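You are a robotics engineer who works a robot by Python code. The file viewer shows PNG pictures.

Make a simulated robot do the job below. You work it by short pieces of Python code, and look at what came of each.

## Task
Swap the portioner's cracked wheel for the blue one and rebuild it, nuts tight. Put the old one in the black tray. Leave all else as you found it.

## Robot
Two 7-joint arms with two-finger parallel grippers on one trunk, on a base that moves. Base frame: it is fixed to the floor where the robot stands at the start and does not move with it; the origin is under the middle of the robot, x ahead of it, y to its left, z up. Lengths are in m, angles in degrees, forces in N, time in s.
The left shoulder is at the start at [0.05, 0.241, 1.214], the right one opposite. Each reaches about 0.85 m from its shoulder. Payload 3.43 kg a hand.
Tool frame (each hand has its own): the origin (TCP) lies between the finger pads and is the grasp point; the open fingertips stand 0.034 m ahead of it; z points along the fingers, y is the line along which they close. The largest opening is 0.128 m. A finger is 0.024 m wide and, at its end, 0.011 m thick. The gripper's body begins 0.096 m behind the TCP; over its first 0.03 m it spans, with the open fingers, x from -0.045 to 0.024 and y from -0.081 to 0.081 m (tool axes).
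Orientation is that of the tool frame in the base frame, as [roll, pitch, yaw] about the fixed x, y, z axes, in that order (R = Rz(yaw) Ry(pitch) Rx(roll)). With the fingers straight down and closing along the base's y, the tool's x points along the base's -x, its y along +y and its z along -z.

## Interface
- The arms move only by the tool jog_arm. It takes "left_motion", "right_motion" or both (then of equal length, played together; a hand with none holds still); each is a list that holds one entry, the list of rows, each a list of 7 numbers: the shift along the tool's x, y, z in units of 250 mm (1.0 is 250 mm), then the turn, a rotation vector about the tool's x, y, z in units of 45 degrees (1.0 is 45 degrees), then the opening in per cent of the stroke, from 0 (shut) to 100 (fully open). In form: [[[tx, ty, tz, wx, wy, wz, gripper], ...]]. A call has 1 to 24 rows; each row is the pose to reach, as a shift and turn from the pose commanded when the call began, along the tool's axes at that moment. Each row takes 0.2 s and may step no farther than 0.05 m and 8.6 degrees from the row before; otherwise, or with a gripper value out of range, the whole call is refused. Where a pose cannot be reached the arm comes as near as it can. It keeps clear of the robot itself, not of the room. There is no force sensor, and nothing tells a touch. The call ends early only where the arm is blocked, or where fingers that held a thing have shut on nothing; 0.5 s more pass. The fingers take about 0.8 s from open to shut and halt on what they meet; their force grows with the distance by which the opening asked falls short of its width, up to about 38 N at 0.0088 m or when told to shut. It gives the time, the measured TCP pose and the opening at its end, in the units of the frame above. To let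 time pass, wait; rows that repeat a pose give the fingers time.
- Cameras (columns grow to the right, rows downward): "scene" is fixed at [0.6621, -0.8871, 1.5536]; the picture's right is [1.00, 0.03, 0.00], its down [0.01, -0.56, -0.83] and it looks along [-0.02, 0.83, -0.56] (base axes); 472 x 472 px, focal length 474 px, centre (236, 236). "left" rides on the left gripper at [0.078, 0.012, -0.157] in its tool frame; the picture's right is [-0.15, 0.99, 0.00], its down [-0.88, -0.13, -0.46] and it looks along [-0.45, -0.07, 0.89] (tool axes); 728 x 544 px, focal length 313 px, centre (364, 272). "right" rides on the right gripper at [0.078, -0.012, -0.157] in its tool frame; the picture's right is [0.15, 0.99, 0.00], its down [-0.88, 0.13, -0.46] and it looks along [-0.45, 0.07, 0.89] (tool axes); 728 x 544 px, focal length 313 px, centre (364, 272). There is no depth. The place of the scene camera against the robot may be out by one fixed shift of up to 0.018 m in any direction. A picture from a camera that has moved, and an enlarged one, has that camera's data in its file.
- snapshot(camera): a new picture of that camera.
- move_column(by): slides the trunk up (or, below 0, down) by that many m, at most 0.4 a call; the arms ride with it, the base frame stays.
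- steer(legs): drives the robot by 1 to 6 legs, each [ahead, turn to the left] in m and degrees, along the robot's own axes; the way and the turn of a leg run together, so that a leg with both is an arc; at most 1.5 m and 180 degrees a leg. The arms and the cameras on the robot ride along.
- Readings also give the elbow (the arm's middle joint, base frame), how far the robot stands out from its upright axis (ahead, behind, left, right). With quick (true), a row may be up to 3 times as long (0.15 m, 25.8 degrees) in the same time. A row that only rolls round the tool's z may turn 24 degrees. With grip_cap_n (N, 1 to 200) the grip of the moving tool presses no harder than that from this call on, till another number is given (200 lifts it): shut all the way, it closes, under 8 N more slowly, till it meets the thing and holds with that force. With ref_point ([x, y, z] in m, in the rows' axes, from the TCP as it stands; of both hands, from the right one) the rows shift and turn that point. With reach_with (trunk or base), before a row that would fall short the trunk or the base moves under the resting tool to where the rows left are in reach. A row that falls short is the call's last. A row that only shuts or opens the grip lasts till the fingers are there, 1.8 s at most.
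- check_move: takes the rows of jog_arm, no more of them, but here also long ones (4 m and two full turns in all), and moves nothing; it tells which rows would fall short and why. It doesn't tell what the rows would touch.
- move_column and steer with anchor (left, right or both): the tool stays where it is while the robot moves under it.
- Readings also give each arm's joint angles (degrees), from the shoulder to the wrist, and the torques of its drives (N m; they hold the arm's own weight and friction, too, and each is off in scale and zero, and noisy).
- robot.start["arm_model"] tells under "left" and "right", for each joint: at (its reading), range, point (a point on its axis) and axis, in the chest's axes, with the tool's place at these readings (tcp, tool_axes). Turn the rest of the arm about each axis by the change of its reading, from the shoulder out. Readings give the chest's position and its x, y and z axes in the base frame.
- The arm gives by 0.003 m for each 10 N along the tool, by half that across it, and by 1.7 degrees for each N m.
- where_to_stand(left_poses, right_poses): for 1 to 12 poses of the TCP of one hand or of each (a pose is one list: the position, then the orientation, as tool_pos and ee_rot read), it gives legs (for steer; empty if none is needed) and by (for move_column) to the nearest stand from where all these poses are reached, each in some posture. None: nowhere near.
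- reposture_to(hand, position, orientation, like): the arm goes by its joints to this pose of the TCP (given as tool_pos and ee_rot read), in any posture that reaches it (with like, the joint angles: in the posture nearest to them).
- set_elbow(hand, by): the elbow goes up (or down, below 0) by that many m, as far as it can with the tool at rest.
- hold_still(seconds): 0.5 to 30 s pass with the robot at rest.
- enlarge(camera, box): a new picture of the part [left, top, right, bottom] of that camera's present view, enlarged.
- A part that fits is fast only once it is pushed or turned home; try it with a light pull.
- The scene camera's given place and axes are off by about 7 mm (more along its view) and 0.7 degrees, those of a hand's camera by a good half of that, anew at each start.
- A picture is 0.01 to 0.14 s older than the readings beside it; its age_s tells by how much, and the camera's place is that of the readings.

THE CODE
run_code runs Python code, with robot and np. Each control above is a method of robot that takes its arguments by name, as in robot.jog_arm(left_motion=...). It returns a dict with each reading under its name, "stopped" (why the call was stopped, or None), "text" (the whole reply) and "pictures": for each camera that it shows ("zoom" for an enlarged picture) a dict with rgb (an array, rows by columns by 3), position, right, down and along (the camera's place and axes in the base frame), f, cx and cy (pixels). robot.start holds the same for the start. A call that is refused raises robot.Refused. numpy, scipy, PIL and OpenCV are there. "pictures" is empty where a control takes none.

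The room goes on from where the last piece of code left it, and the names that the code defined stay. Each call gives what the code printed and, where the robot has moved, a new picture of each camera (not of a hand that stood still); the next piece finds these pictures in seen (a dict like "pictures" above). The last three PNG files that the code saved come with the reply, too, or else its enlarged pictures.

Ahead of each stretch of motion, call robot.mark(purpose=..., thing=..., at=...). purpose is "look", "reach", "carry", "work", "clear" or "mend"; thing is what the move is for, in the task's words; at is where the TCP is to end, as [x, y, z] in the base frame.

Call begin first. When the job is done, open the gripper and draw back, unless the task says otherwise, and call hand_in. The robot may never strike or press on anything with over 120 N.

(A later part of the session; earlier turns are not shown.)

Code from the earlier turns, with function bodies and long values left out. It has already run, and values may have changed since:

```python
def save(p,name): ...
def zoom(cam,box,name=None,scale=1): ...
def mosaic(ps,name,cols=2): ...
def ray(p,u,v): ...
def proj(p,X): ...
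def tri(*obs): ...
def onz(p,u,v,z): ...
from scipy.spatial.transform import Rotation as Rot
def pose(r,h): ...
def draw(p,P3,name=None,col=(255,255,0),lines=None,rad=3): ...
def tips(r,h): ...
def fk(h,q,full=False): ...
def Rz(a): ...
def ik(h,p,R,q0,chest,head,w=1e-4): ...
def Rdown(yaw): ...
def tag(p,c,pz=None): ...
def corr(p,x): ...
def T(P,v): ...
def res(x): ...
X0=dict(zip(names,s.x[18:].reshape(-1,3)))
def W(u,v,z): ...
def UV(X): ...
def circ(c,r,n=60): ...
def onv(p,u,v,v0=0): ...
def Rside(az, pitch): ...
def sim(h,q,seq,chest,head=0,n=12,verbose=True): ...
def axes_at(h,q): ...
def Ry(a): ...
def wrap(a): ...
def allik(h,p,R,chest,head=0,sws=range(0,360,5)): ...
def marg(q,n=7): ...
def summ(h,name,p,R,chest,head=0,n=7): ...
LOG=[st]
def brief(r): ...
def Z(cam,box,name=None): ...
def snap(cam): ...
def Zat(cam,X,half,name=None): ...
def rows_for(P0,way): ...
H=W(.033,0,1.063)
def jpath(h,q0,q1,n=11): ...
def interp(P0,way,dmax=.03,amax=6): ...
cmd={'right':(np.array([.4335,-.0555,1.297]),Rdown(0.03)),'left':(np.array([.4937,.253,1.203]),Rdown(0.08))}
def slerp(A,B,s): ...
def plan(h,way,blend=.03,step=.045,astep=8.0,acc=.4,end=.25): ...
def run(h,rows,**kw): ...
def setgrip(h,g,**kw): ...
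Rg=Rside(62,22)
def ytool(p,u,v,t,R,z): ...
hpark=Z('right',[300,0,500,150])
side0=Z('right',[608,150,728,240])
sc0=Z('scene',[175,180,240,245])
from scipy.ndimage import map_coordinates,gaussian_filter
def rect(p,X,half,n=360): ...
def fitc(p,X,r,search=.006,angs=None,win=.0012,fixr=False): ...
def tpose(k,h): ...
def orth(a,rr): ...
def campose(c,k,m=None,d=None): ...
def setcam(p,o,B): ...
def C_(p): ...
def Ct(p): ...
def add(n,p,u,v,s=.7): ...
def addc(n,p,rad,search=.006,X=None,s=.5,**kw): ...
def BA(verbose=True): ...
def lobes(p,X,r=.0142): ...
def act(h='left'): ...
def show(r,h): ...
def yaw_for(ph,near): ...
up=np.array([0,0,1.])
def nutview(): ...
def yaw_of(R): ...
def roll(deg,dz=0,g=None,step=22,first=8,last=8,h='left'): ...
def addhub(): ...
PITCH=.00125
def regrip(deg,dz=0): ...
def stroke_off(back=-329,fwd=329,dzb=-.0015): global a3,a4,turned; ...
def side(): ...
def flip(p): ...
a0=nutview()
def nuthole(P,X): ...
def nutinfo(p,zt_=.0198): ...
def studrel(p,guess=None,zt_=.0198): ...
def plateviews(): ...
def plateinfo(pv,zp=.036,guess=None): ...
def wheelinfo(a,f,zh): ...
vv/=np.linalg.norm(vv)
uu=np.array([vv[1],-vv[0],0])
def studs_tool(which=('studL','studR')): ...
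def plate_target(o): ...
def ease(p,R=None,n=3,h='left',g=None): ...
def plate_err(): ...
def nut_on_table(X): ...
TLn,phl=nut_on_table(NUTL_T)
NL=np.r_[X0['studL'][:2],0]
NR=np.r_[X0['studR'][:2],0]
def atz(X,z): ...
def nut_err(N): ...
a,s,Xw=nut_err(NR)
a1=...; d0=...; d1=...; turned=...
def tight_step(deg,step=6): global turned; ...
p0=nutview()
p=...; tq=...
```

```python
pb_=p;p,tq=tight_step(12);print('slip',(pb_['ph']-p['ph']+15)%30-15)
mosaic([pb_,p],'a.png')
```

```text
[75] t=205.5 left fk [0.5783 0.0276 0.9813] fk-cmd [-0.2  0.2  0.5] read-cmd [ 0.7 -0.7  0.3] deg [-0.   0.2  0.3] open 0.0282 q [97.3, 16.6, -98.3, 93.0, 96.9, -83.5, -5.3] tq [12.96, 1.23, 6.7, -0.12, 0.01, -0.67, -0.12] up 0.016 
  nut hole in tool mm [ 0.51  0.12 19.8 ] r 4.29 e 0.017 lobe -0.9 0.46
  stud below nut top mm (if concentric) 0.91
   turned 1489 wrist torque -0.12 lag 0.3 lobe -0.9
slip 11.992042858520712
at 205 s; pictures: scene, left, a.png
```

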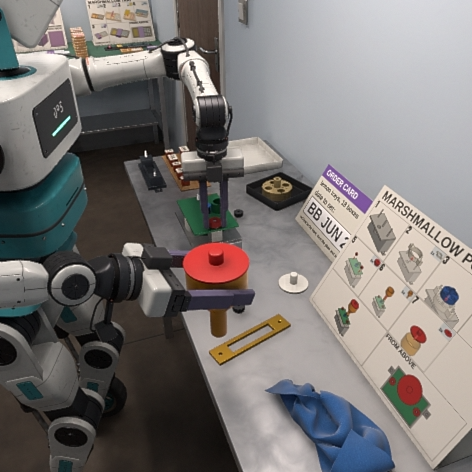

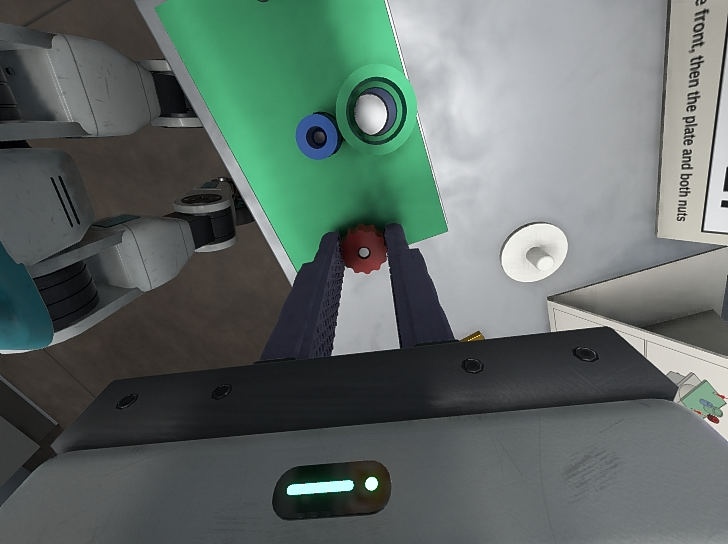

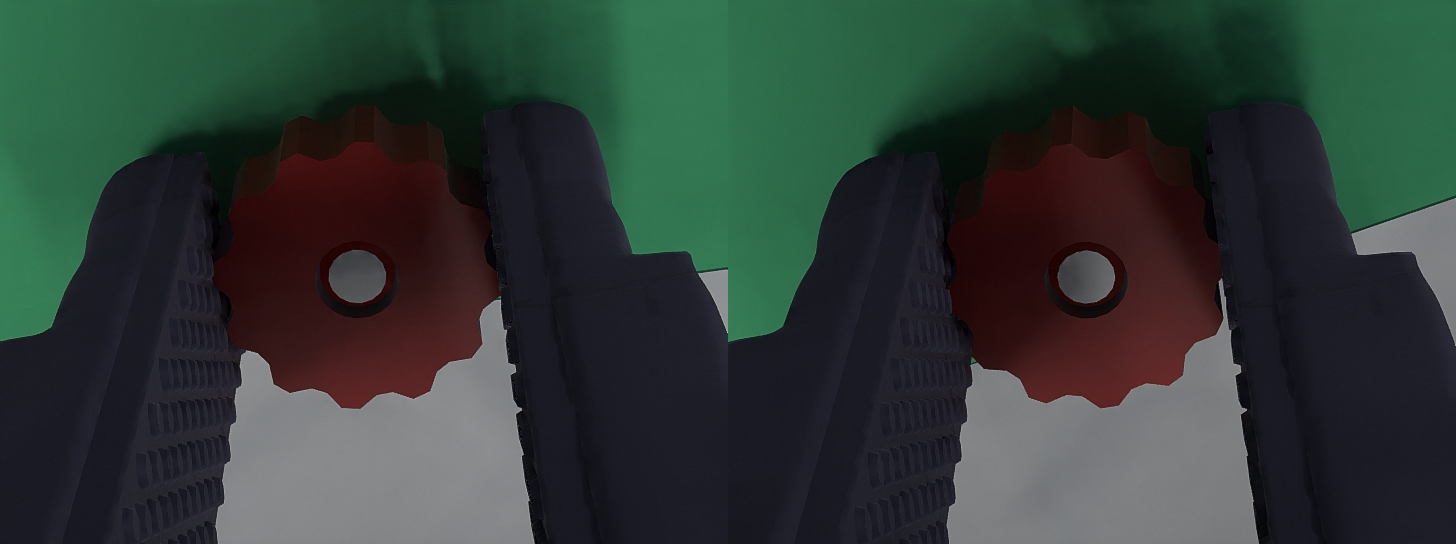

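```python
pb_=p;p,tq=tight_step(17);print('nut followed by',(17-(pb_['ph']-p['ph'])+15)%30-15)
def studrel2(p,guess=.001,zt_=.0198):
    P=Ct(p);Xh=nuthole(P,[0,0,zt_])[0]
    Xs,rs,es=fitc(P,Xh+[0,0,guess],.003,0,win=.0004)
    o=P['position'];k=(Xh[0]-o[0])/(Xs[0]-o[0]);zs=o[2]+(Xs[2]-o[2])*k
    print('  stud below nut top mm',round((zs-zt_)*1e3,3),'e',round(es,3));return zs-zt_
studrel2(a0);studrel2(pb_);studrel2(p);mosaic([a0,p],'a.png')
```

```text
[76] t=206.5 left fk [0.5786 0.028  0.9807] fk-cmd [0.1 0.6 0. ] read-cmd [1.2 0.2 1.4] deg [ 0.1 -0.2  1.1] open 0.0269 q [97.0, 16.7, -98.0, 93.3, 96.2, -83.7, -21.2] tq [11.82, -0.2, 6.48, 0.48, 0.34, -0.31, -0.49] up 0.016 
  nut hole in tool mm [-0.01  0.16 19.8 ] r 4.29 e 0.012 lobe -11.2 0.43
  stud below nut top mm (if concentric) 1.01
   turned 1506 wrist torque -0.49 lag 1.1 lobe -11.2
nut followed by 6.6728096605934155
  stud below nut top mm 0.93 e 0.015
  stud below nut top mm 0.888 e 0.016
  stud below nut top mm 0.898 e 0.013
at 207 s; pictures: scene, left, a.png
```

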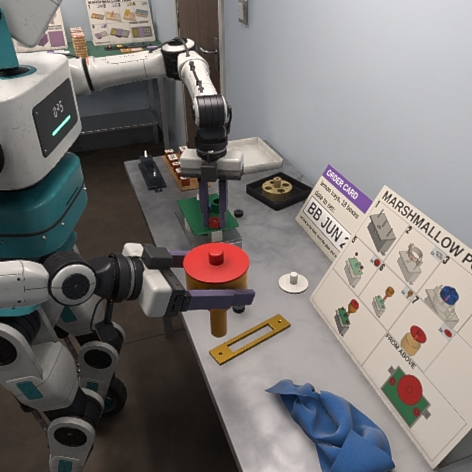

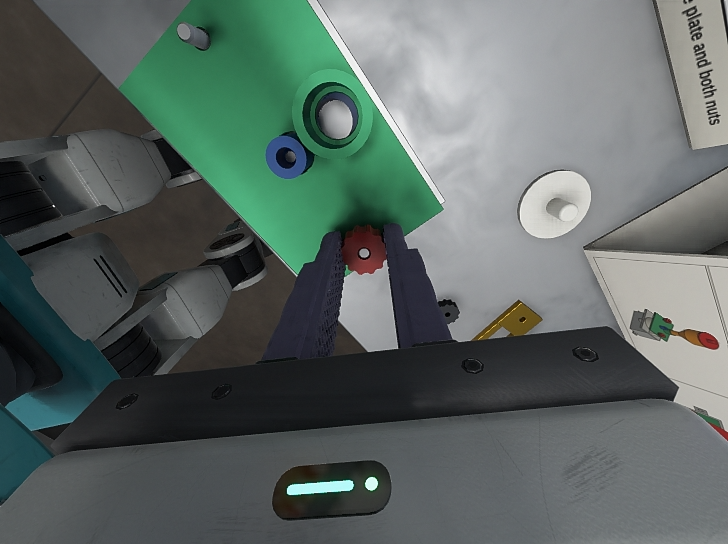

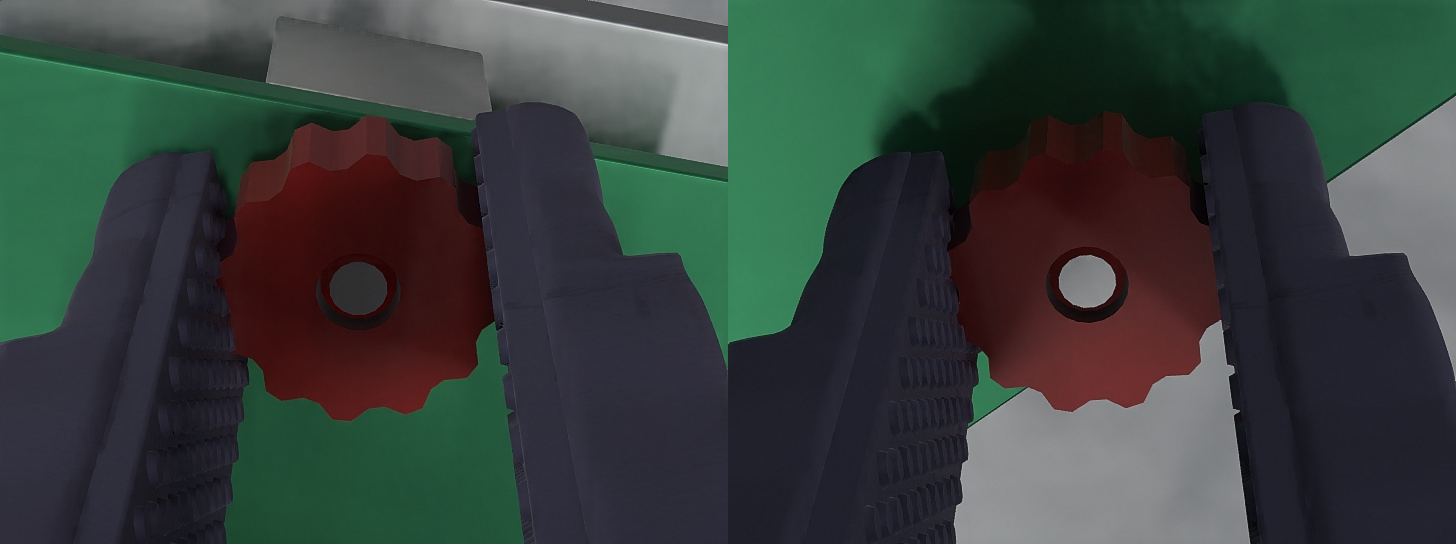

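```python
pb_=p;p,tq=tight_step(10);print('nut followed by',(10-(pb_['ph']-p['ph'])+15)%30-15);studrel2(p)
mosaic([pb_,p],'a.png')
```

```text
[77] t=207.4 left fk [0.5783 0.0271 0.9806] fk-cmd [-0.2 -0.3 -0. ] read-cmd [ 1.2 -0.   1.5] deg [ 0.1 -0.1  1.3] open 0.027 q [96.5, 16.6, -97.4, 93.2, 95.8, -84.2, -30.9] tq [12.76, 0.04, 6.67, 0.48, -0.24, 0.73, -0.6] up 0.016 
  nut hole in tool mm [ 0.17  0.13 19.8 ] r 4.29 e 0.012 lobe -12.6 0.4
  stud below nut top mm (if concentric) 0.9
   turned 1516 wrist torque -0.6 lag 1.3 lobe -12.6
nut followed by 8.629773617399898
  stud below nut top mm 0.888 e 0.012
at 207 s; pictures: scene, left, a.png
```

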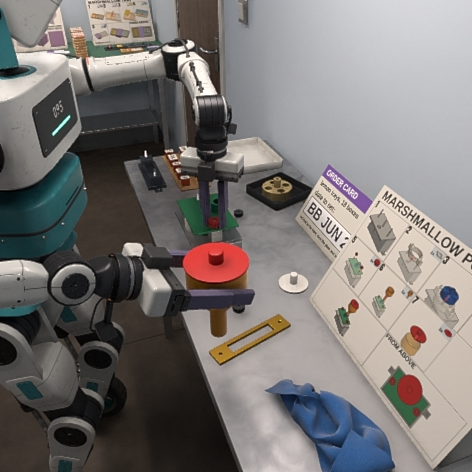

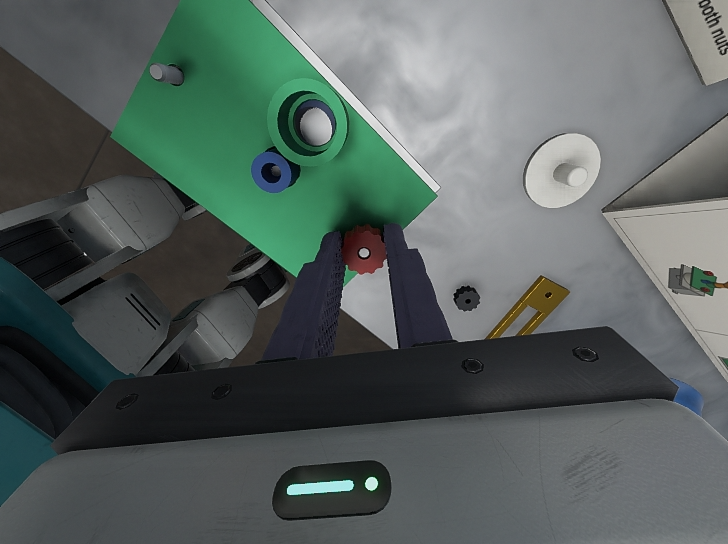

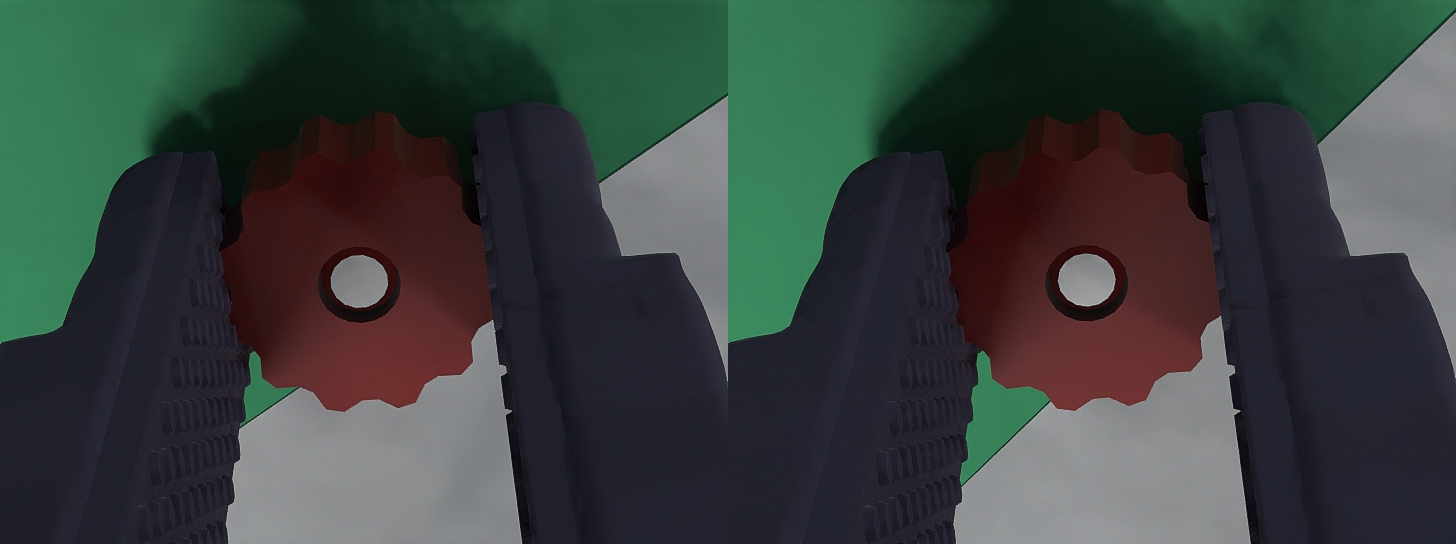

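```python
robot.mark(purpose='clear',thing='right red nut',at=(NR+up*1.03).tolist())
setgrip('left',36.);pRfinal=nutview();nutinfo(pRfinal);studrel2(pRfinal)
yc=yaw_of(cmd['left'][1]);y=yaw_for(phl,5);print(yc,y)
TLn=np.array([.5379,.3614,0])
rows=plan('left',[(NR+up*1.032,Rdown(yc+6),None),(W(.06,.17,1.02),Rdown(yc+(y-yc)*.55),None),(TLn+up*.92,Rdown(y-8),None),(TLn+up*.858,Rdown(y),None)],blend=[.018,.06,.03],end=.1,astep=8.4)
ck=robot.check_move(left_motion=[rows_for(cmd['left'],rows[:24])])['text'];print(len(rows),ck);assert ck.startswith('every')
robot.mark(purpose='reach',thing='left red nut',at=(TLn+up*.858).tolist())
r=run('left',rows)
a=nutview();nutinfo(a);mosaic([a,Z('scene',[175,180,240,245]),flip(side()),flip(side0)],'a.png')
```

```text
[78] t=208.7 left fk [0.5789 0.027  0.9793] fk-cmd [ 0.4 -0.4 -1.3] read-cmd [ 0.6 -0.7  0.1] deg [ 0.  -0.2  0.1] open 0.046 q [96.3, 16.6, -97.4, 93.1, 95.6, -84.1, -32.1] tq [11.68, 0.01, 5.39, -0.32, -0.04, 0.0, 0.0] up 0.016 
  nut hole in tool mm [-0.21 -0.21 19.8 ] r 4.31 e 0.013 lobe -13.8 0.45
  stud below nut top mm 0.904 e 0.012
-108.00000000000004 -5.905486298044721
16 every row is in reach
[79] t=212.4 left fk [0.5382 0.3614 0.8581] fk-cmd [0.3 0.  0.1] read-cmd [-0.5  1.1  0.6] deg [-0.1 -0.1  0.1] open 0.046 q [88.7, 69.4, -110.9, 107.8, 82.4, -69.0, 34.0] tq [7.74, 0.27, 5.16, 0.45, 0.09, -0.22, -0.04] up 0.016 
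  nut hole in tool mm [ 0.51 -0.07 19.8 ] r 4.3 e 0.011 lobe 14.9 0.44
at 212 s; pictures: scene, left, a.png
```

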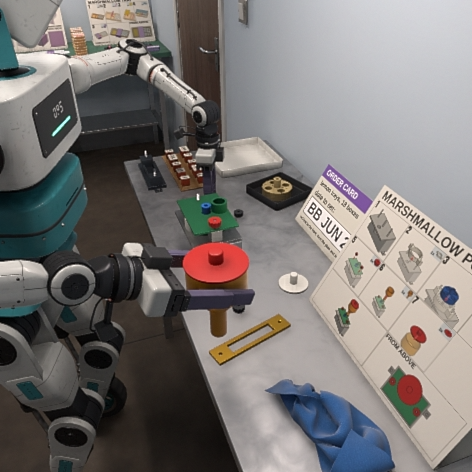

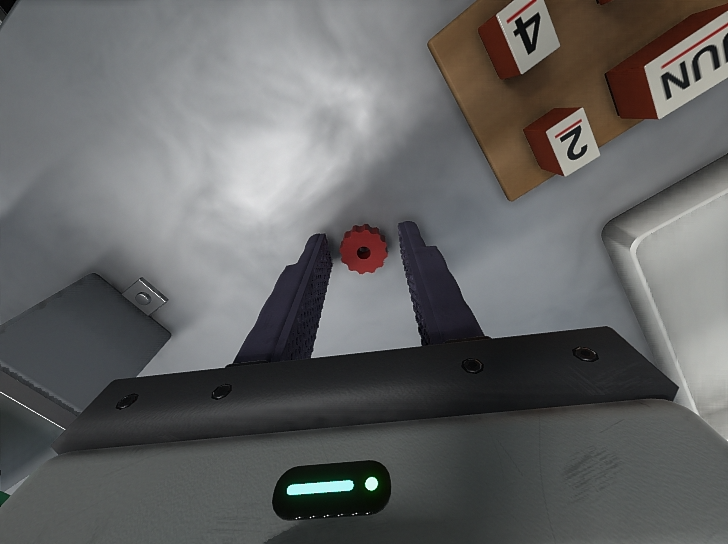

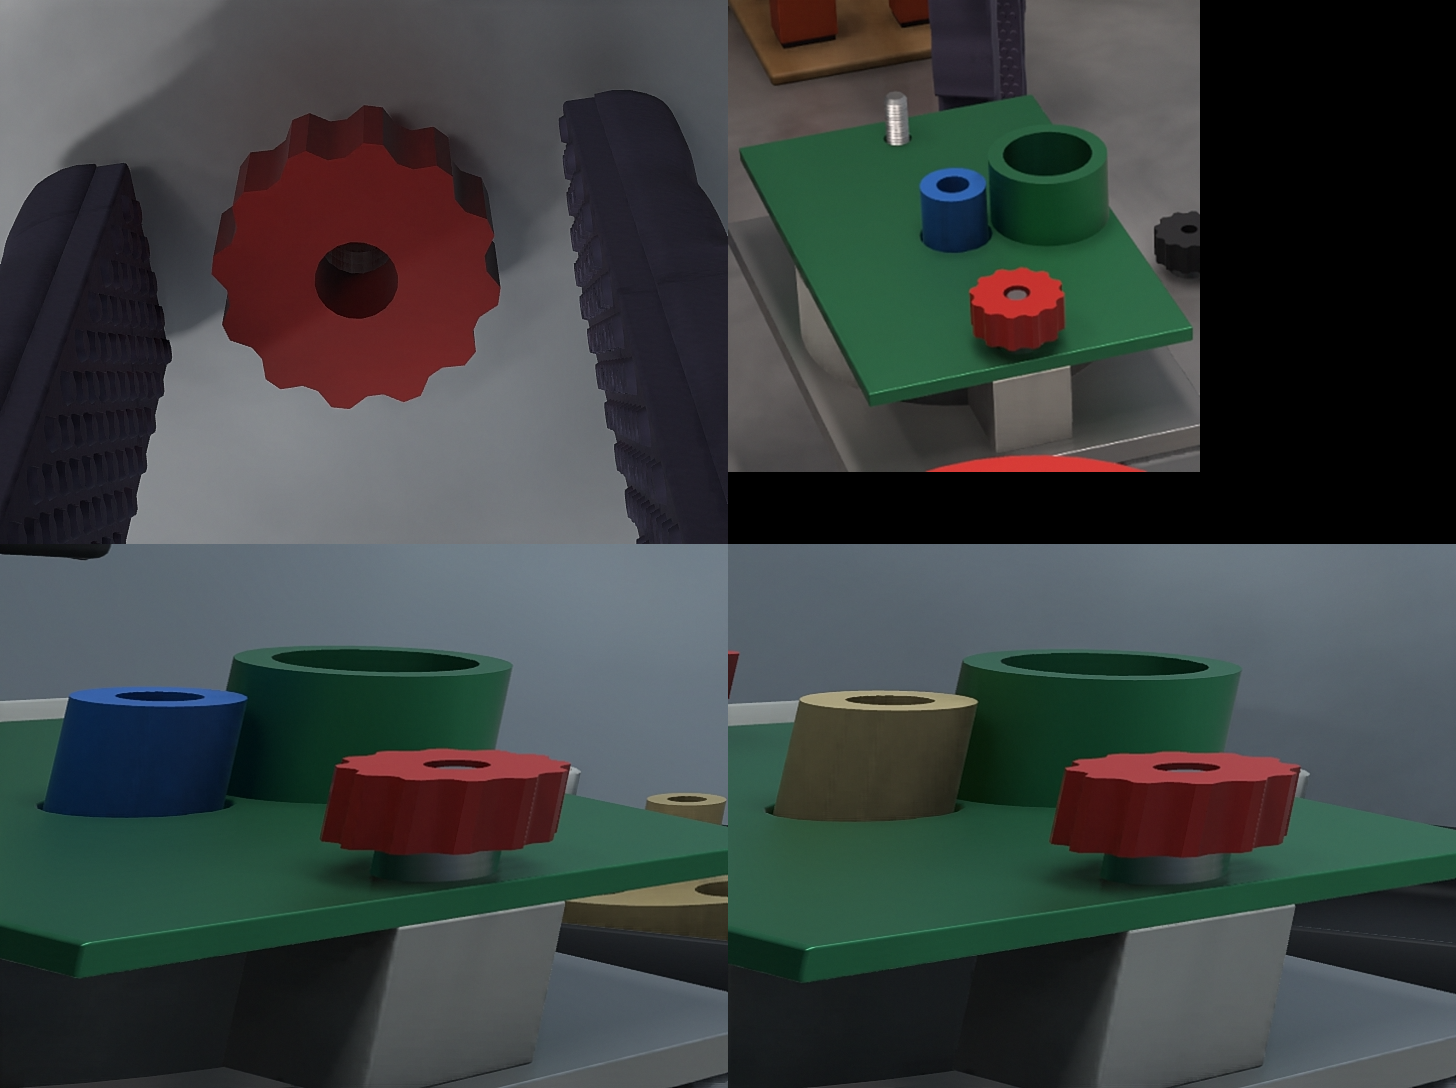

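```python
setgrip('left',0);zn=act()[0][2]-.8378;a=nutview();Xn=atz(nutinfo(a),zn);print('nut top in tool',Xn)
Rn=Rdown(91);off=Rn@np.r_[Xn[:2],0]
rows=plan('left',[(TLn+up*.93,Rdown(8),None),(W(.04,.16,1.033),Rdown(55),None),(NL-off+up*1.033,Rn,None),(NL-off+up*(.9845+zn),None,None)],blend=[.03,.04,.015],end=.1,acc=.35,step=.04)
rows+=[(NL-off+up*(z+zn),Rn,0.) for z in(.982,.9808,.9803)]
ck=robot.check_move(left_motion=[rows_for(cmd['left'],rows[:24])])['text'];print(len(rows),ck);assert ck.startswith('every')
robot.mark(purpose='carry',thing='left red nut',at=(NL+up*(.965+zn)).tolist())
r=run('left',rows)
a,s,Xw=nut_err(NL)
p=Zat('left',X0['studR'],61);Xc=fitc(C_(p),X0['studR'],.003,.002,win=.0005)[0];print('right stud seen off',((Xc-X0['studR'])*1e3).round(2))
p=Zat('left',X0['hub'],70);Xc=fitc(C_(p),X0['hub'],.011,.002)[0];print('hub seen off',((Xc-X0['hub'])*1e3).round(2))
mosaic([a,s],'a.png')
```

```text
[80] t=213.3 left fk [0.5381 0.361  0.8581] fk-cmd [ 0.2 -0.4  0.1] read-cmd [-0.4  1.   0.6] deg [ 0.  -0.1 -0.1] open 0.0268 q [88.7, 69.3, -110.9, 107.8, 82.4, -69.1, 33.9] tq [8.01, 0.26, 4.88, 0.65, 0.02, -0.03, -0.01] up 0.016 
  nut hole in tool mm [ 0.71  0.07 19.8 ] r 4.3 e 0.012 lobe -10.8 0.37
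nut top in tool [0.0005 0.     0.0203]
19 every row is in reach
[81] t=217.3 left fk [0.5272 0.1591 1.0002] fk-cmd [ 0.1  1.  -0.4] read-cmd [-0.1  0.1 -0.6] deg [-0.2  0.2 -0.2] open 0.0268 q [104.9, 42.7, -102.9, 116.8, 98.8, -82.6, 163.0] tq [9.45, -0.3, 5.01, -0.43, -0.04, 0.06, 0.01] up 0.016 
  nut hole in tool mm [ 0.72  0.08 19.8 ] r 4.3 e 0.011 lobe -10.5 0.32
   nut top - stud (x,y) mm: fk [0.07 0.93] bottom [0.02 0.86] z 0.9799 | scene [-0.24  1.7 ] 4.2 0.028 | both [-0.04  0.68] 0.9804 [0.0001 0.0001]
right stud seen off [ 0.37 -0.45  0.  ]
hub seen off [0.29 0.2  0.  ]
at 217 s; pictures: scene, left, a.png
```

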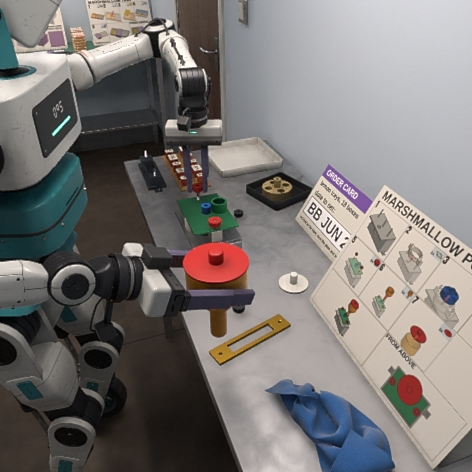

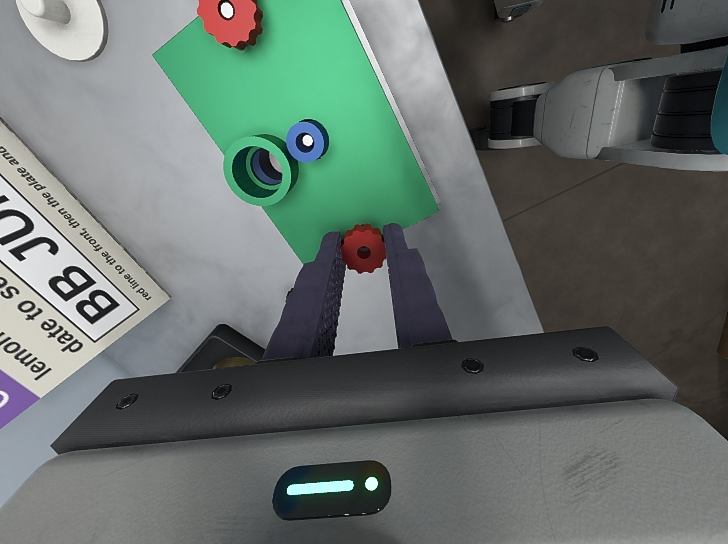

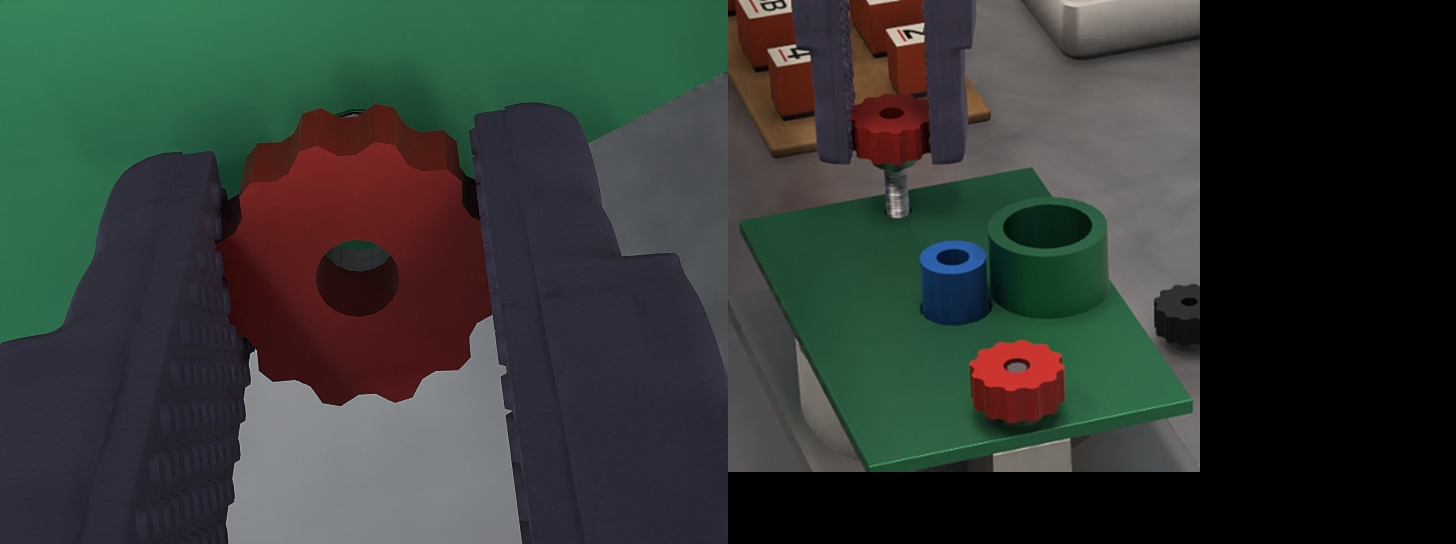

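```python
robot.mark(purpose='work',thing='left red nut',at=(NL+up*(.9602+zn)).tolist())
zn=.020
r=run('left',plan('left',[(NL-off+[0,-.0006,0]+up*(.978+zn),None,None),(NL+up*(.964+zn),None,None)],blend=.001,step=.003,acc=.5,end=.5))
a,s,Xw=nut_err(NL);d0=studrel(a);assert .005<d0<.007
run('left',roll(-322,-PITCH*322/360,first=5));turned=322
a1=nutview();nutinfo(a1);d1=studrel(a1);print('advance',(d0-d1)*1e3)
if d0-d1>.0006:
    dzb=.0008
    while d1>.0023:
        run('left',regrip(315,dzb));dzb=0;p0=nutview();nutinfo(p0);d0=studrel(p0)
        run('left',roll(-315,-PITCH*315/360));turned+=315;a1=nutview();nutinfo(a1);d1=studrel(a1);print('turned',turned,'advance',(d0-d1)*1e3)
        if d0-d1<.0008:break
mosaic([a1,Z('scene',[175,180,240,245])],'a.png')
```

```text
[82] t=218.7 left fk [0.5274 0.1585 0.9852] fk-cmd [0.4 0.9 1.2] read-cmd [ 0.1 -0.2  1.9] deg [-0.2  0.  -0.2] open 0.0268 q [103.2, 42.5, -103.8, 117.0, 96.6, -81.2, 163.6] tq [8.78, -0.08, 4.41, -0.31, 0.18, -0.27, -0.05] up 0.016 
  nut hole in tool mm [ 0.79  0.08 19.8 ] r 4.3 e 0.014 lobe -10.5 0.36
   nut top - stud (x,y) mm: fk [0.32 0.1 ] bottom [0.32 0.04] z 0.9652 | scene [-0.03 -0.1 ] 4.22 0.041 | both [0.14 0.06] 0.9652 [0.0002 0.0002]
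  stud below nut top mm (if concentric) 6.08
[83] t=222.7 left fk [0.5269 0.1579 0.9829] fk-cmd [-0.2  0.3  0. ] read-cmd [1.8 0.4 2.5] deg [-0.1 -0.   0. ] open 0.0268 q [95.5, 43.3, -95.3, 117.1, 92.9, -86.7, -157.5] tq [8.08, 0.06, 4.1, -0.07, 0.05, 0.03, -0.05] up 0.016 
  nut hole in tool mm [ 0.76  0.1  19.8 ] r 4.31 e 0.017 lobe -10.6 0.38
  stud below nut top mm (if concentric) 5.0
advance 1.0843114136072867
[84] t=227.5 left fk [0.5262 0.158  0.983 ] fk-cmd [-0.8  0.4 -0.7] read-cmd [ 0.9 -0.1  0.2] deg [0.  0.  0.1] open 0.0268 q [102.0, 42.5, -102.8, 117.2, 95.8, -81.9, 157.3] tq [9.33, 0.56, 4.52, -0.05, 0.27, -0.83, -0.04] up 0.016 
  nut hole in tool mm [ 0.13  0.01 19.8 ] r 4.32 e 0.018 lobe 4.6 0.37
  stud below nut top mm (if concentric) 4.96
[85] t=231.3 left fk [0.5267 0.158  0.9835] fk-cmd [-0.3  0.4  0.9] read-cmd [1.  0.1 0.4] deg [-0.   0.  -0.2] open 0.0268 q [96.3, 43.2, -96.1, 117.1, 93.3, -86.3, -157.7] tq [9.39, 1.36, 4.63, -0.2, -0.11, -1.32, -0.04] up 0.016 
  nut hole in tool mm [ 0.12  0.04 19.8 ] r 4.32 e 0.016 lobe 4.4 0.39
  stud below nut top mm (if concentric) 3.9
turned 637 advance 1.0614863728086368
[86] t=236.3 left fk [0.5274 0.1579 0.9826] fk-cmd [ 0.4  0.3 -0. ] read-cmd [ 1.2  0.3 -0.1] deg [0.2 0.1 0.1] open 0.0268 q [101.9, 42.2, -102.8, 116.8, 95.8, -82.1, 157.2] tq [9.82, -0.16, 5.17, -0.33, 0.03, 0.09, -0.03] up 0.016 
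  nut hole in tool mm [ 0.27 -0.   19.8 ] r 4.32 e 0.017 lobe -10.2 0.35
  stud below nut top mm (if concentric) 4.02
[87] t=240.1 left fk [0.5268 0.1579 0.981 ] fk-cmd [-0.3  0.3 -0.5] read-cmd [ 0.1 -0.1 -1. ] deg [0.  0.2 0.2] open 0.0268 q [95.7, 43.1, -95.9, 116.9, 93.0, -86.4, -157.4] tq [9.54, 0.14, 5.1, -0.14, -0.06, -0.49, -0.05] up 0.016 
  nut hole in tool mm [ 0.17 -0.03 19.8 ] r 4.26 e 0.053 lobe -10.3 0.37
  stud below nut top mm (if concentric) 2.97
turned 952 advance 1.0554378582930033
[88] t=245.0 left fk [0.5268 0.1582 0.9811] fk-cmd [-0.2  0.6 -0.4] read-cmd [ 0.4  0.1 -1.3] deg [ 0.1 -0.1 -0. ] open 0.0268 q [101.6, 42.5, -102.7, 117.2, 95.3, -81.9, 157.3] tq [9.46, -0.86, 4.74, 0.17, 0.57, -0.24, -0.05] up 0.016 
  nut hole in tool mm [ 0.11 -0.07 19.8 ] r 4.29 e 0.044 lobe 4.4 0.36
  stud below nut top mm (if concentric) 3.08
[89] t=248.9 left fk [0.5262 0.1578 0.979 ] fk-cmd [-0.8  0.2 -1.4] read-cmd [-0.2  0.5 -0.6] deg [0.2 0.1 0. ] open 0.0268 q [95.8, 43.0, -96.4, 117.1, 92.7, -86.1, -157.3] tq [10.41, 0.07, 5.54, -0.15, 0.04, -0.38, 0.0] up 0.016 
  nut hole in tool mm [ 0.19 -0.04 19.8 ] r 4.33 e 0.018 lobe 4.3 0.39
  stud below nut top mm (if concentric) 1.59
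turned 1267 advance 1.4952111942835191
at 249 s; pictures: scene, left, a.png
```

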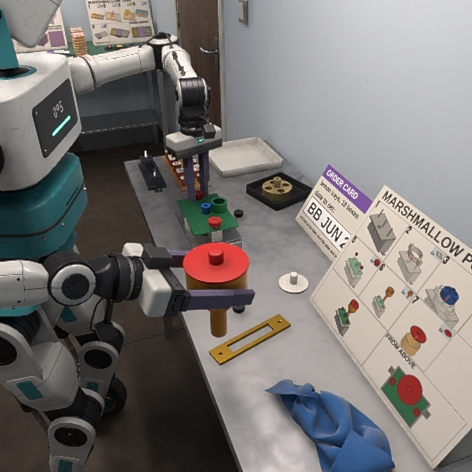

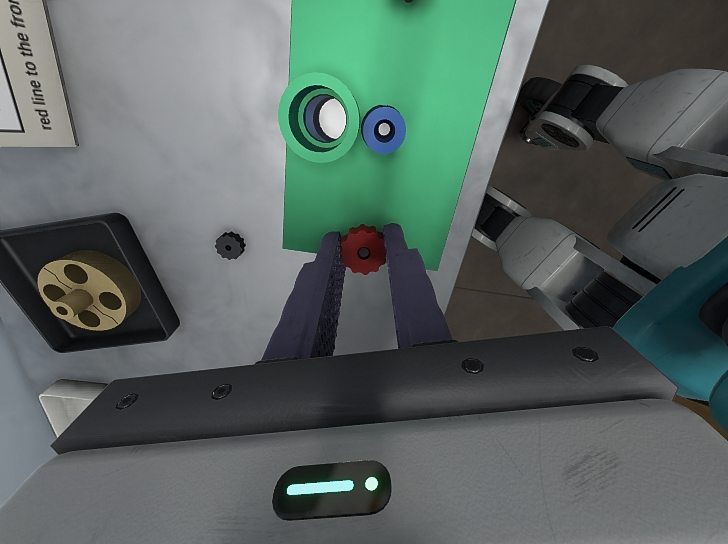

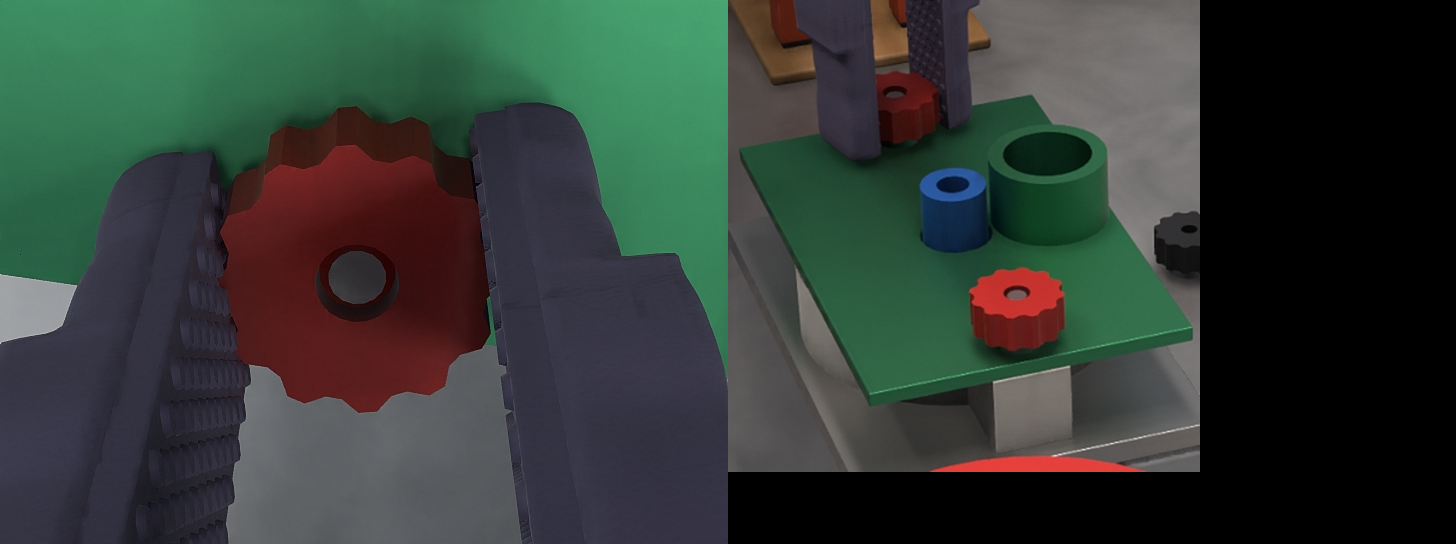

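```python
run('left',regrip(270,0));p0=nutview();nutinfo(p0);studrel(p0)
p,tq=tight_step(195,20)
for i in range(6):
    if abs(tq)>=.5 or abs((p['ph']-p0['ph']+15)%30-15)>5 or turned>1525:break
    p,tq=tight_step(float(np.clip((.58-abs(tq))/.018,5,22)),8)
studrel2(p);mosaic([p,Z('scene',[175,180,240,245])],'a.png');print(LOG[-1]['text'])
```

```text
[90] t=253.7 left fk [0.5267 0.1579 0.979 ] fk-cmd [-0.3  0.3 -1.4] read-cmd [ 0.1  0.1 -0.8] deg [0.1 0.1 0.1] open 0.0268 q [100.2, 42.5, -101.5, 117.0, 94.7, -82.7, 112.5] tq [10.13, 0.15, 4.95, 0.21, 0.26, -0.98, 0.0] up 0.016 
  nut hole in tool mm [-0.45 -0.05 19.8 ] r 4.34 e 0.013 lobe 4.2 0.33
  stud below nut top mm (if concentric) 1.69
[91] t=256.7 left fk [0.5274 0.1578 0.9789] fk-cmd [ 0.4  0.2 -0.8] read-cmd [ 1.   0.1 -0.6] deg [-0.3 -0.1  0.2] open 0.0268 q [96.9, 43.2, -97.7, 117.1, 93.1, -84.8, -82.4] tq [9.42, 0.48, 4.64, 0.22, 0.13, -1.34, -0.2] up 0.016 
  nut hole in tool mm [-0.46 -0.03 19.8 ] r 4.34 e 0.01 lobe 4.2 0.3
  stud below nut top mm (if concentric) 1.01
   turned 1462 wrist torque -0.2 lag 0.2 lobe 4.2
[92] t=257.7 left fk [0.5273 0.1581 0.9787] fk-cmd [ 0.3  0.5 -0.9] read-cmd [ 1.3  0.1 -0.6] deg [-0.2  0.1  1. ] open 0.0268 q [97.3, 43.1, -98.2, 116.9, 93.5, -84.6, -102.9] tq [10.29, -0.24, 4.74, 0.04, -0.37, -1.21, -0.52] up 0.016 
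  nut hole in tool mm [-0.68 -0.01 19.8 ] r 4.34 e 0.01 lobe 3.2 0.33
  stud below nut top mm (if concentric) 0.89
   turned 1483.111111111111 wrist torque -0.52 lag 1.0 lobe 3.2
  stud below nut top mm 0.899 e 0.012
t: 257.7
left_tool_pos: [0.5283, 0.1577, 0.9791]
left_ee_rot: [179.7, 0.0, 3.9]
left_opening: 0.0268
left_joint angles: [97.3, 43.1, -98.2, 116.9, 93.5, -84.6, -102.9]
left_joint torques: [10.29, -0.24, 4.74, 0.04, -0.37, -1.21, -0.52]
left_elbow: [0.4222, 0.4407, 1.2399]
right_tool_pos: [0.6108, -0.2992, 1.0556]
right_ee_rot: [-179.8, 67.9, -148.9]
right_opening: 0.0976
right_joint angles: [63.6, 97.4, -80.7, 128.6, -111.1, 7.0, -166.6]
right_joint torques: [5.93, 4.07, 6.52, 1.48, -0.05, -1.28, -0.12]
right_elbow: [0.1703, -0.5498, 1.2281]
left joints allow a turn about the tool's z of: [60.0, -270.0]
trunk travel left (down, up): [-0.385, 0.016]
robot x, y, heading: [0.1307, 0.0009, 0.2]
stands out: [0.536, 0.28, 0.5, 0.613]
chest position: [0.135, -0.0021, 1.2132]
chest axes: [[1.0, 0.0014, -0.0001], [-0.0014, 1.0, 0.0004], [0.0001, -0.0004, 1.0]]
at 258 s; pictures: scene, left, a.png
```

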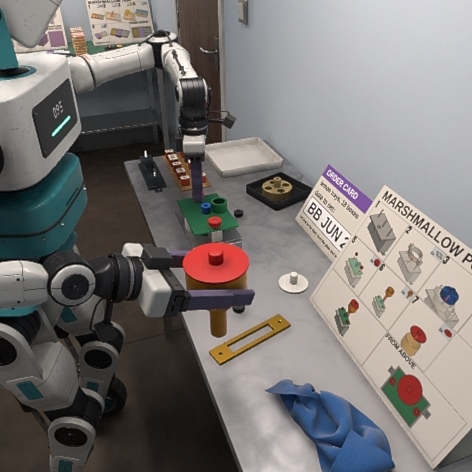

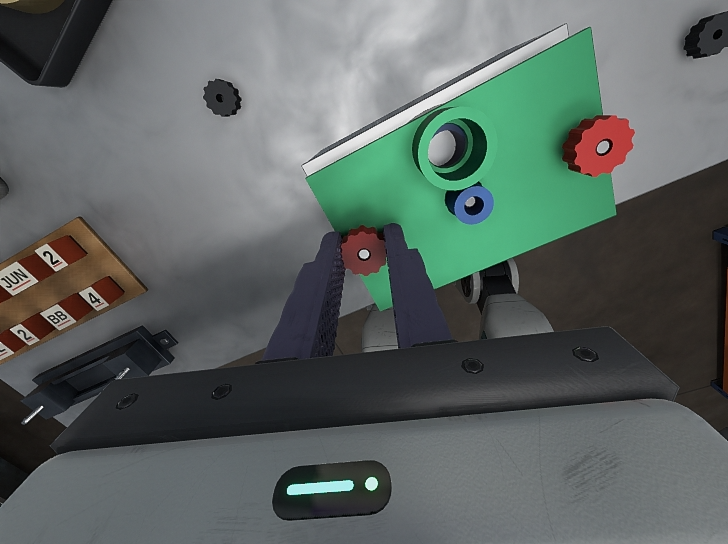

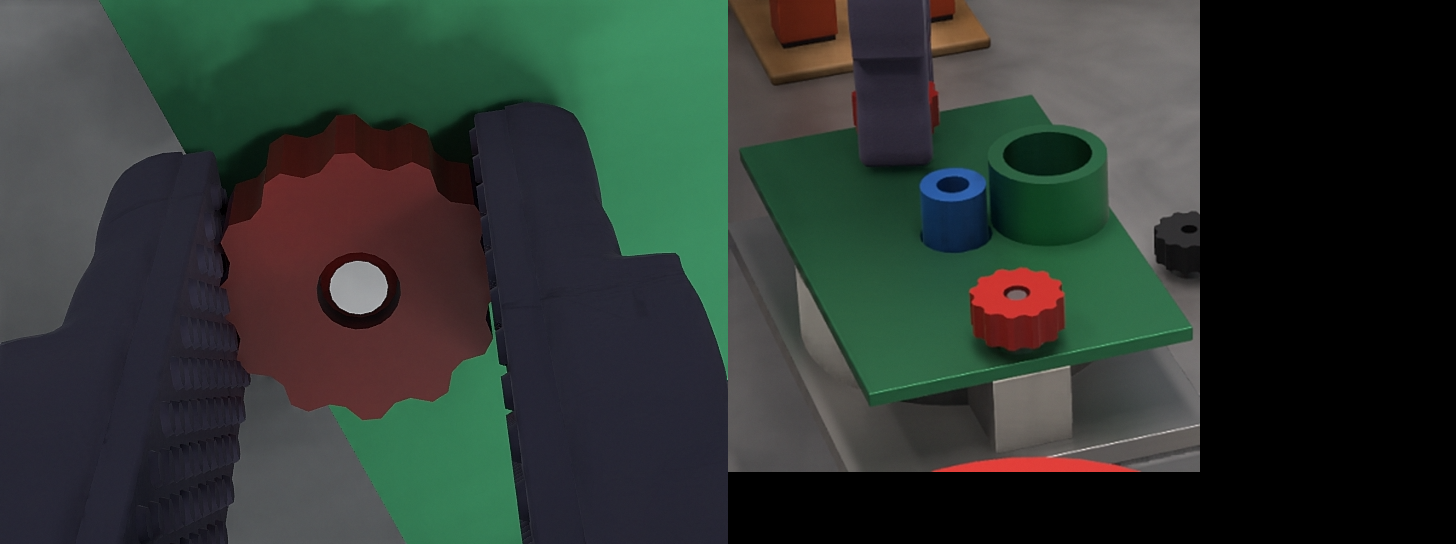

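```python
LB=np.array([.50,.325,1.07])
robot.mark(purpose='clear',thing='left red nut',at=LB.tolist())
setgrip('left',36.);pLfinal=nutview();nutinfo(pLfinal);studrel2(pLfinal)
p=Zat('left',W(.02,0,.965),70);Xs=fitc(C_(p),X0['sock'],.015,.003)[0];Xl=fitc(C_(pLfinal),X0['studL'],.003,.002,win=.0005)[0];print('socket',UV(Xs),'stud',UV(Xl))
rows=plan('left',[(NL+up*1.035,None,40),(LB,None,100)],blend=.025)
ck=robot.check_move(left_motion=[rows_for(cmd['left'],rows[:24])])['text'];print(len(rows),ck);assert ck.startswith('every')
r=run('left',rows)
hp2=Z('right',[300,0,500,150]);sc1=Z('scene',[175,180,240,245])
print('socket by scene, now and before',UV(fitc(C_(sc1),X0['sock'],.015,.003)[0]),UV(fitc(C_(sc0),X0['sock'],.015,.003)[0]))
def stem_edges(p,rows_=(110,200,300,400,480)):
    im=gaussian_filter(np.asarray(p['rgb']).astype(float),(1,.7,0));m=im[...,0]-im[...,2];o=[]
    for v in rows_:
        w=np.where((m[v]>12)[150:445])[0]+150;o.append((w.min(),w.max()))
    w=np.where(m[:,340]>12)[0];return o,w.min()
print(stem_edges(hpark));print(stem_edges(hp2))
mosaic([hpark,hp2,sc0,sc1],'a.png')
rows=plan('right',[(H+up*.058,Rg,None),(H+up*.030,None,None)],blend=.015,acc=.3,end=.08,step=.04)
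print(len(rows),robot.check_move(right_motion=[rows_for(cmd['right'],rows+[(H,Rg,0)])])['text'])
```

```text
[93] t=258.5 left fk [0.5277 0.1591 0.9788] fk-cmd [ 0.7  1.5 -0.9] read-cmd [ 0.8  1.2 -0.7] deg [-0.1  0.1 -0.1] open 0.0458 q [97.3, 43.2, -98.2, 116.9, 93.4, -84.7, -104.1] tq [10.14, -0.24, 5.13, 0.03, 0.0, 0.02, -0.05] up 0.016 
  nut hole in tool mm [-0.84  1.16 19.8 ] r 4.34 e 0.011 lobe 2.1 0.38
  stud below nut top mm 0.89 e 0.013
socket [0.0339 0.0006 0.9662] stud [0.0004 0.0701 0.9592]
7 every row is in reach
[94] t=260.4 left fk [0.4992 0.3239 1.0702] fk-cmd [-0.8 -1.1  0.2] read-cmd [-0.7 -0.5 -1.5] deg [-0.1  0.2  0.1] open 0.1282 q [107.6, 72.6, -91.4, 120.1, 102.6, -100.7, -128.5] tq [7.41, -2.27, 4.7, -0.63, -0.08, -0.15, 0.02] up 0.016 
socket by scene, now and before [0.0333 0.0004 0.9662] [ 0.033  -0.0001  0.9662]
([(np.int64(257), np.int64(425)), (np.int64(234), np.int64(436)), (np.int64(220), np.int64(421)), (np.int64(208), np.int64(405)), (np.int64(150), np.int64(392))], np.int64(72))
([(np.int64(256), np.int64(425)), (np.int64(234), np.int64(436)), (np.int64(219), np.int64(422)), (np.int64(207), np.int64(404)), (np.int64(150), np.int64(392))], np.int64(72))
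14 every row is in reach
at 260 s; pictures: scene, left, a.png
```

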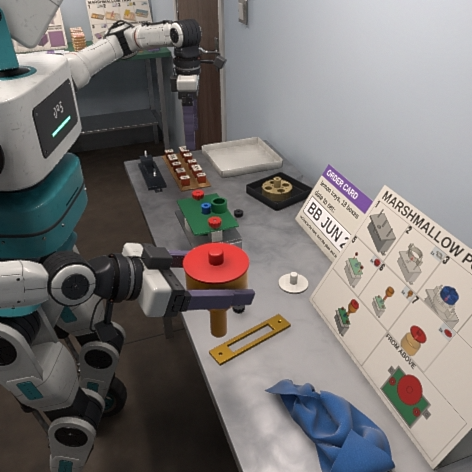

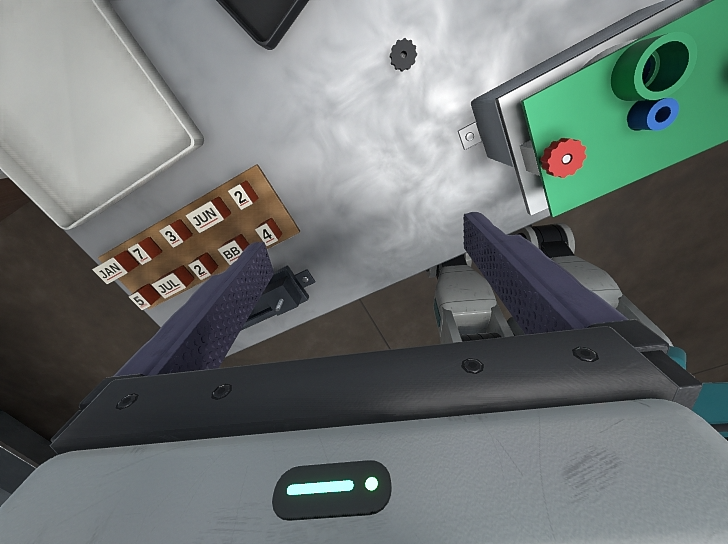

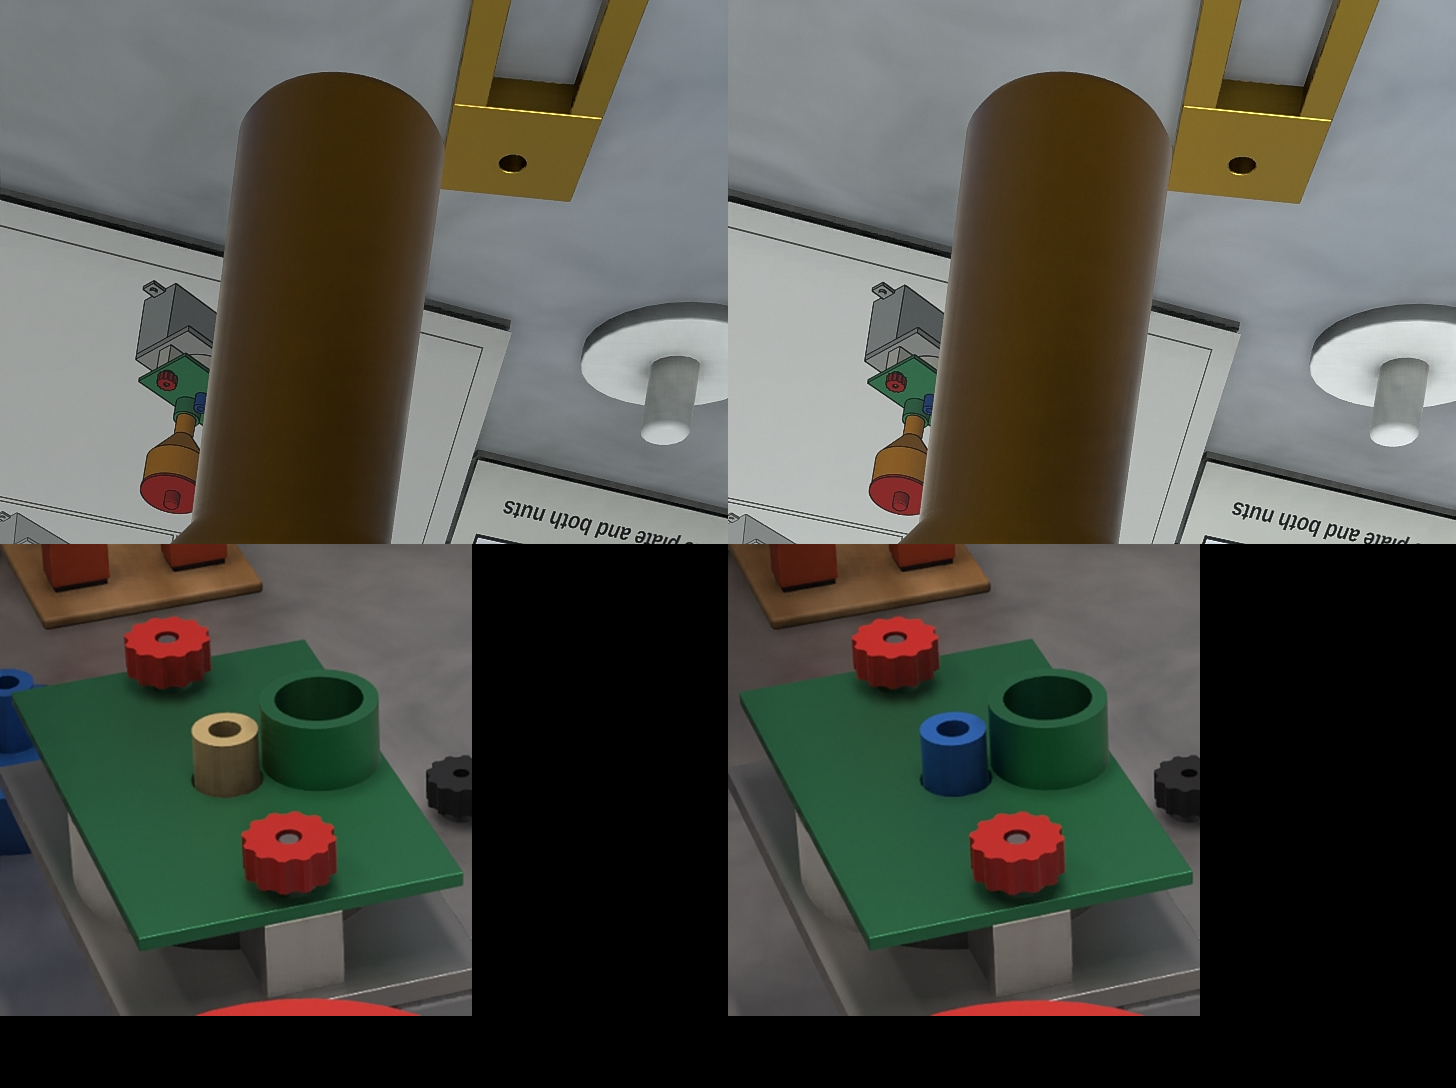

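```python
H2=H+uu*.0003+vv*.0004
print('grasp fk - cmd',(tpose(3,'right')[0]-H)*1e3,(tpose(2,'right')[0]-H)*1e3,(tpose(4,'right')[0]-H)*1e3)
rows=plan('right',[(H2+up*.060,Rg,None),(H2+up*.033,None,None)],blend=.015,acc=.3,end=.1,step=.04)
rows+=[(H2+up*z,Rg,0.) for z in(.031,.030,.0295)]
ck=robot.check_move(right_motion=[rows_for(cmd['right'],rows+[(H,Rg,0)])])['text'];print(ck);assert ck.startswith('every')
robot.mark(purpose='carry',thing='hopper',at=H2.tolist())
r=run('right',rows)
def hviews():return Z('right',[320,0,480,120]),Z('scene',[198,172,238,212]),Z('left',[608,10,728,100])
hv=hviews();mosaic(hv,'a.png')
```

```text
grasp fk - cmd [ 0.9694  0.7438 -1.0048] [ 1.4185  0.2568 -0.3899] [ 0.2719  0.7444 10.6388]
every row is in reach
[95] t=264.6 right fk [0.5837 0.1074 1.0922] fk-cmd [ 0.8  0.9 -0.3] read-cmd [ 2.   1.1 -0.1] deg [-0.  -0.1  0.1] open 0.0976 q [75.9, 31.1, -82.0, 120.9, -141.5, 38.6, -135.0] tq [13.07, -0.29, 7.03, 1.65, -0.64, -0.99, -0.12] up 0.016
at 265 s; pictures: scene, right, a.png
```

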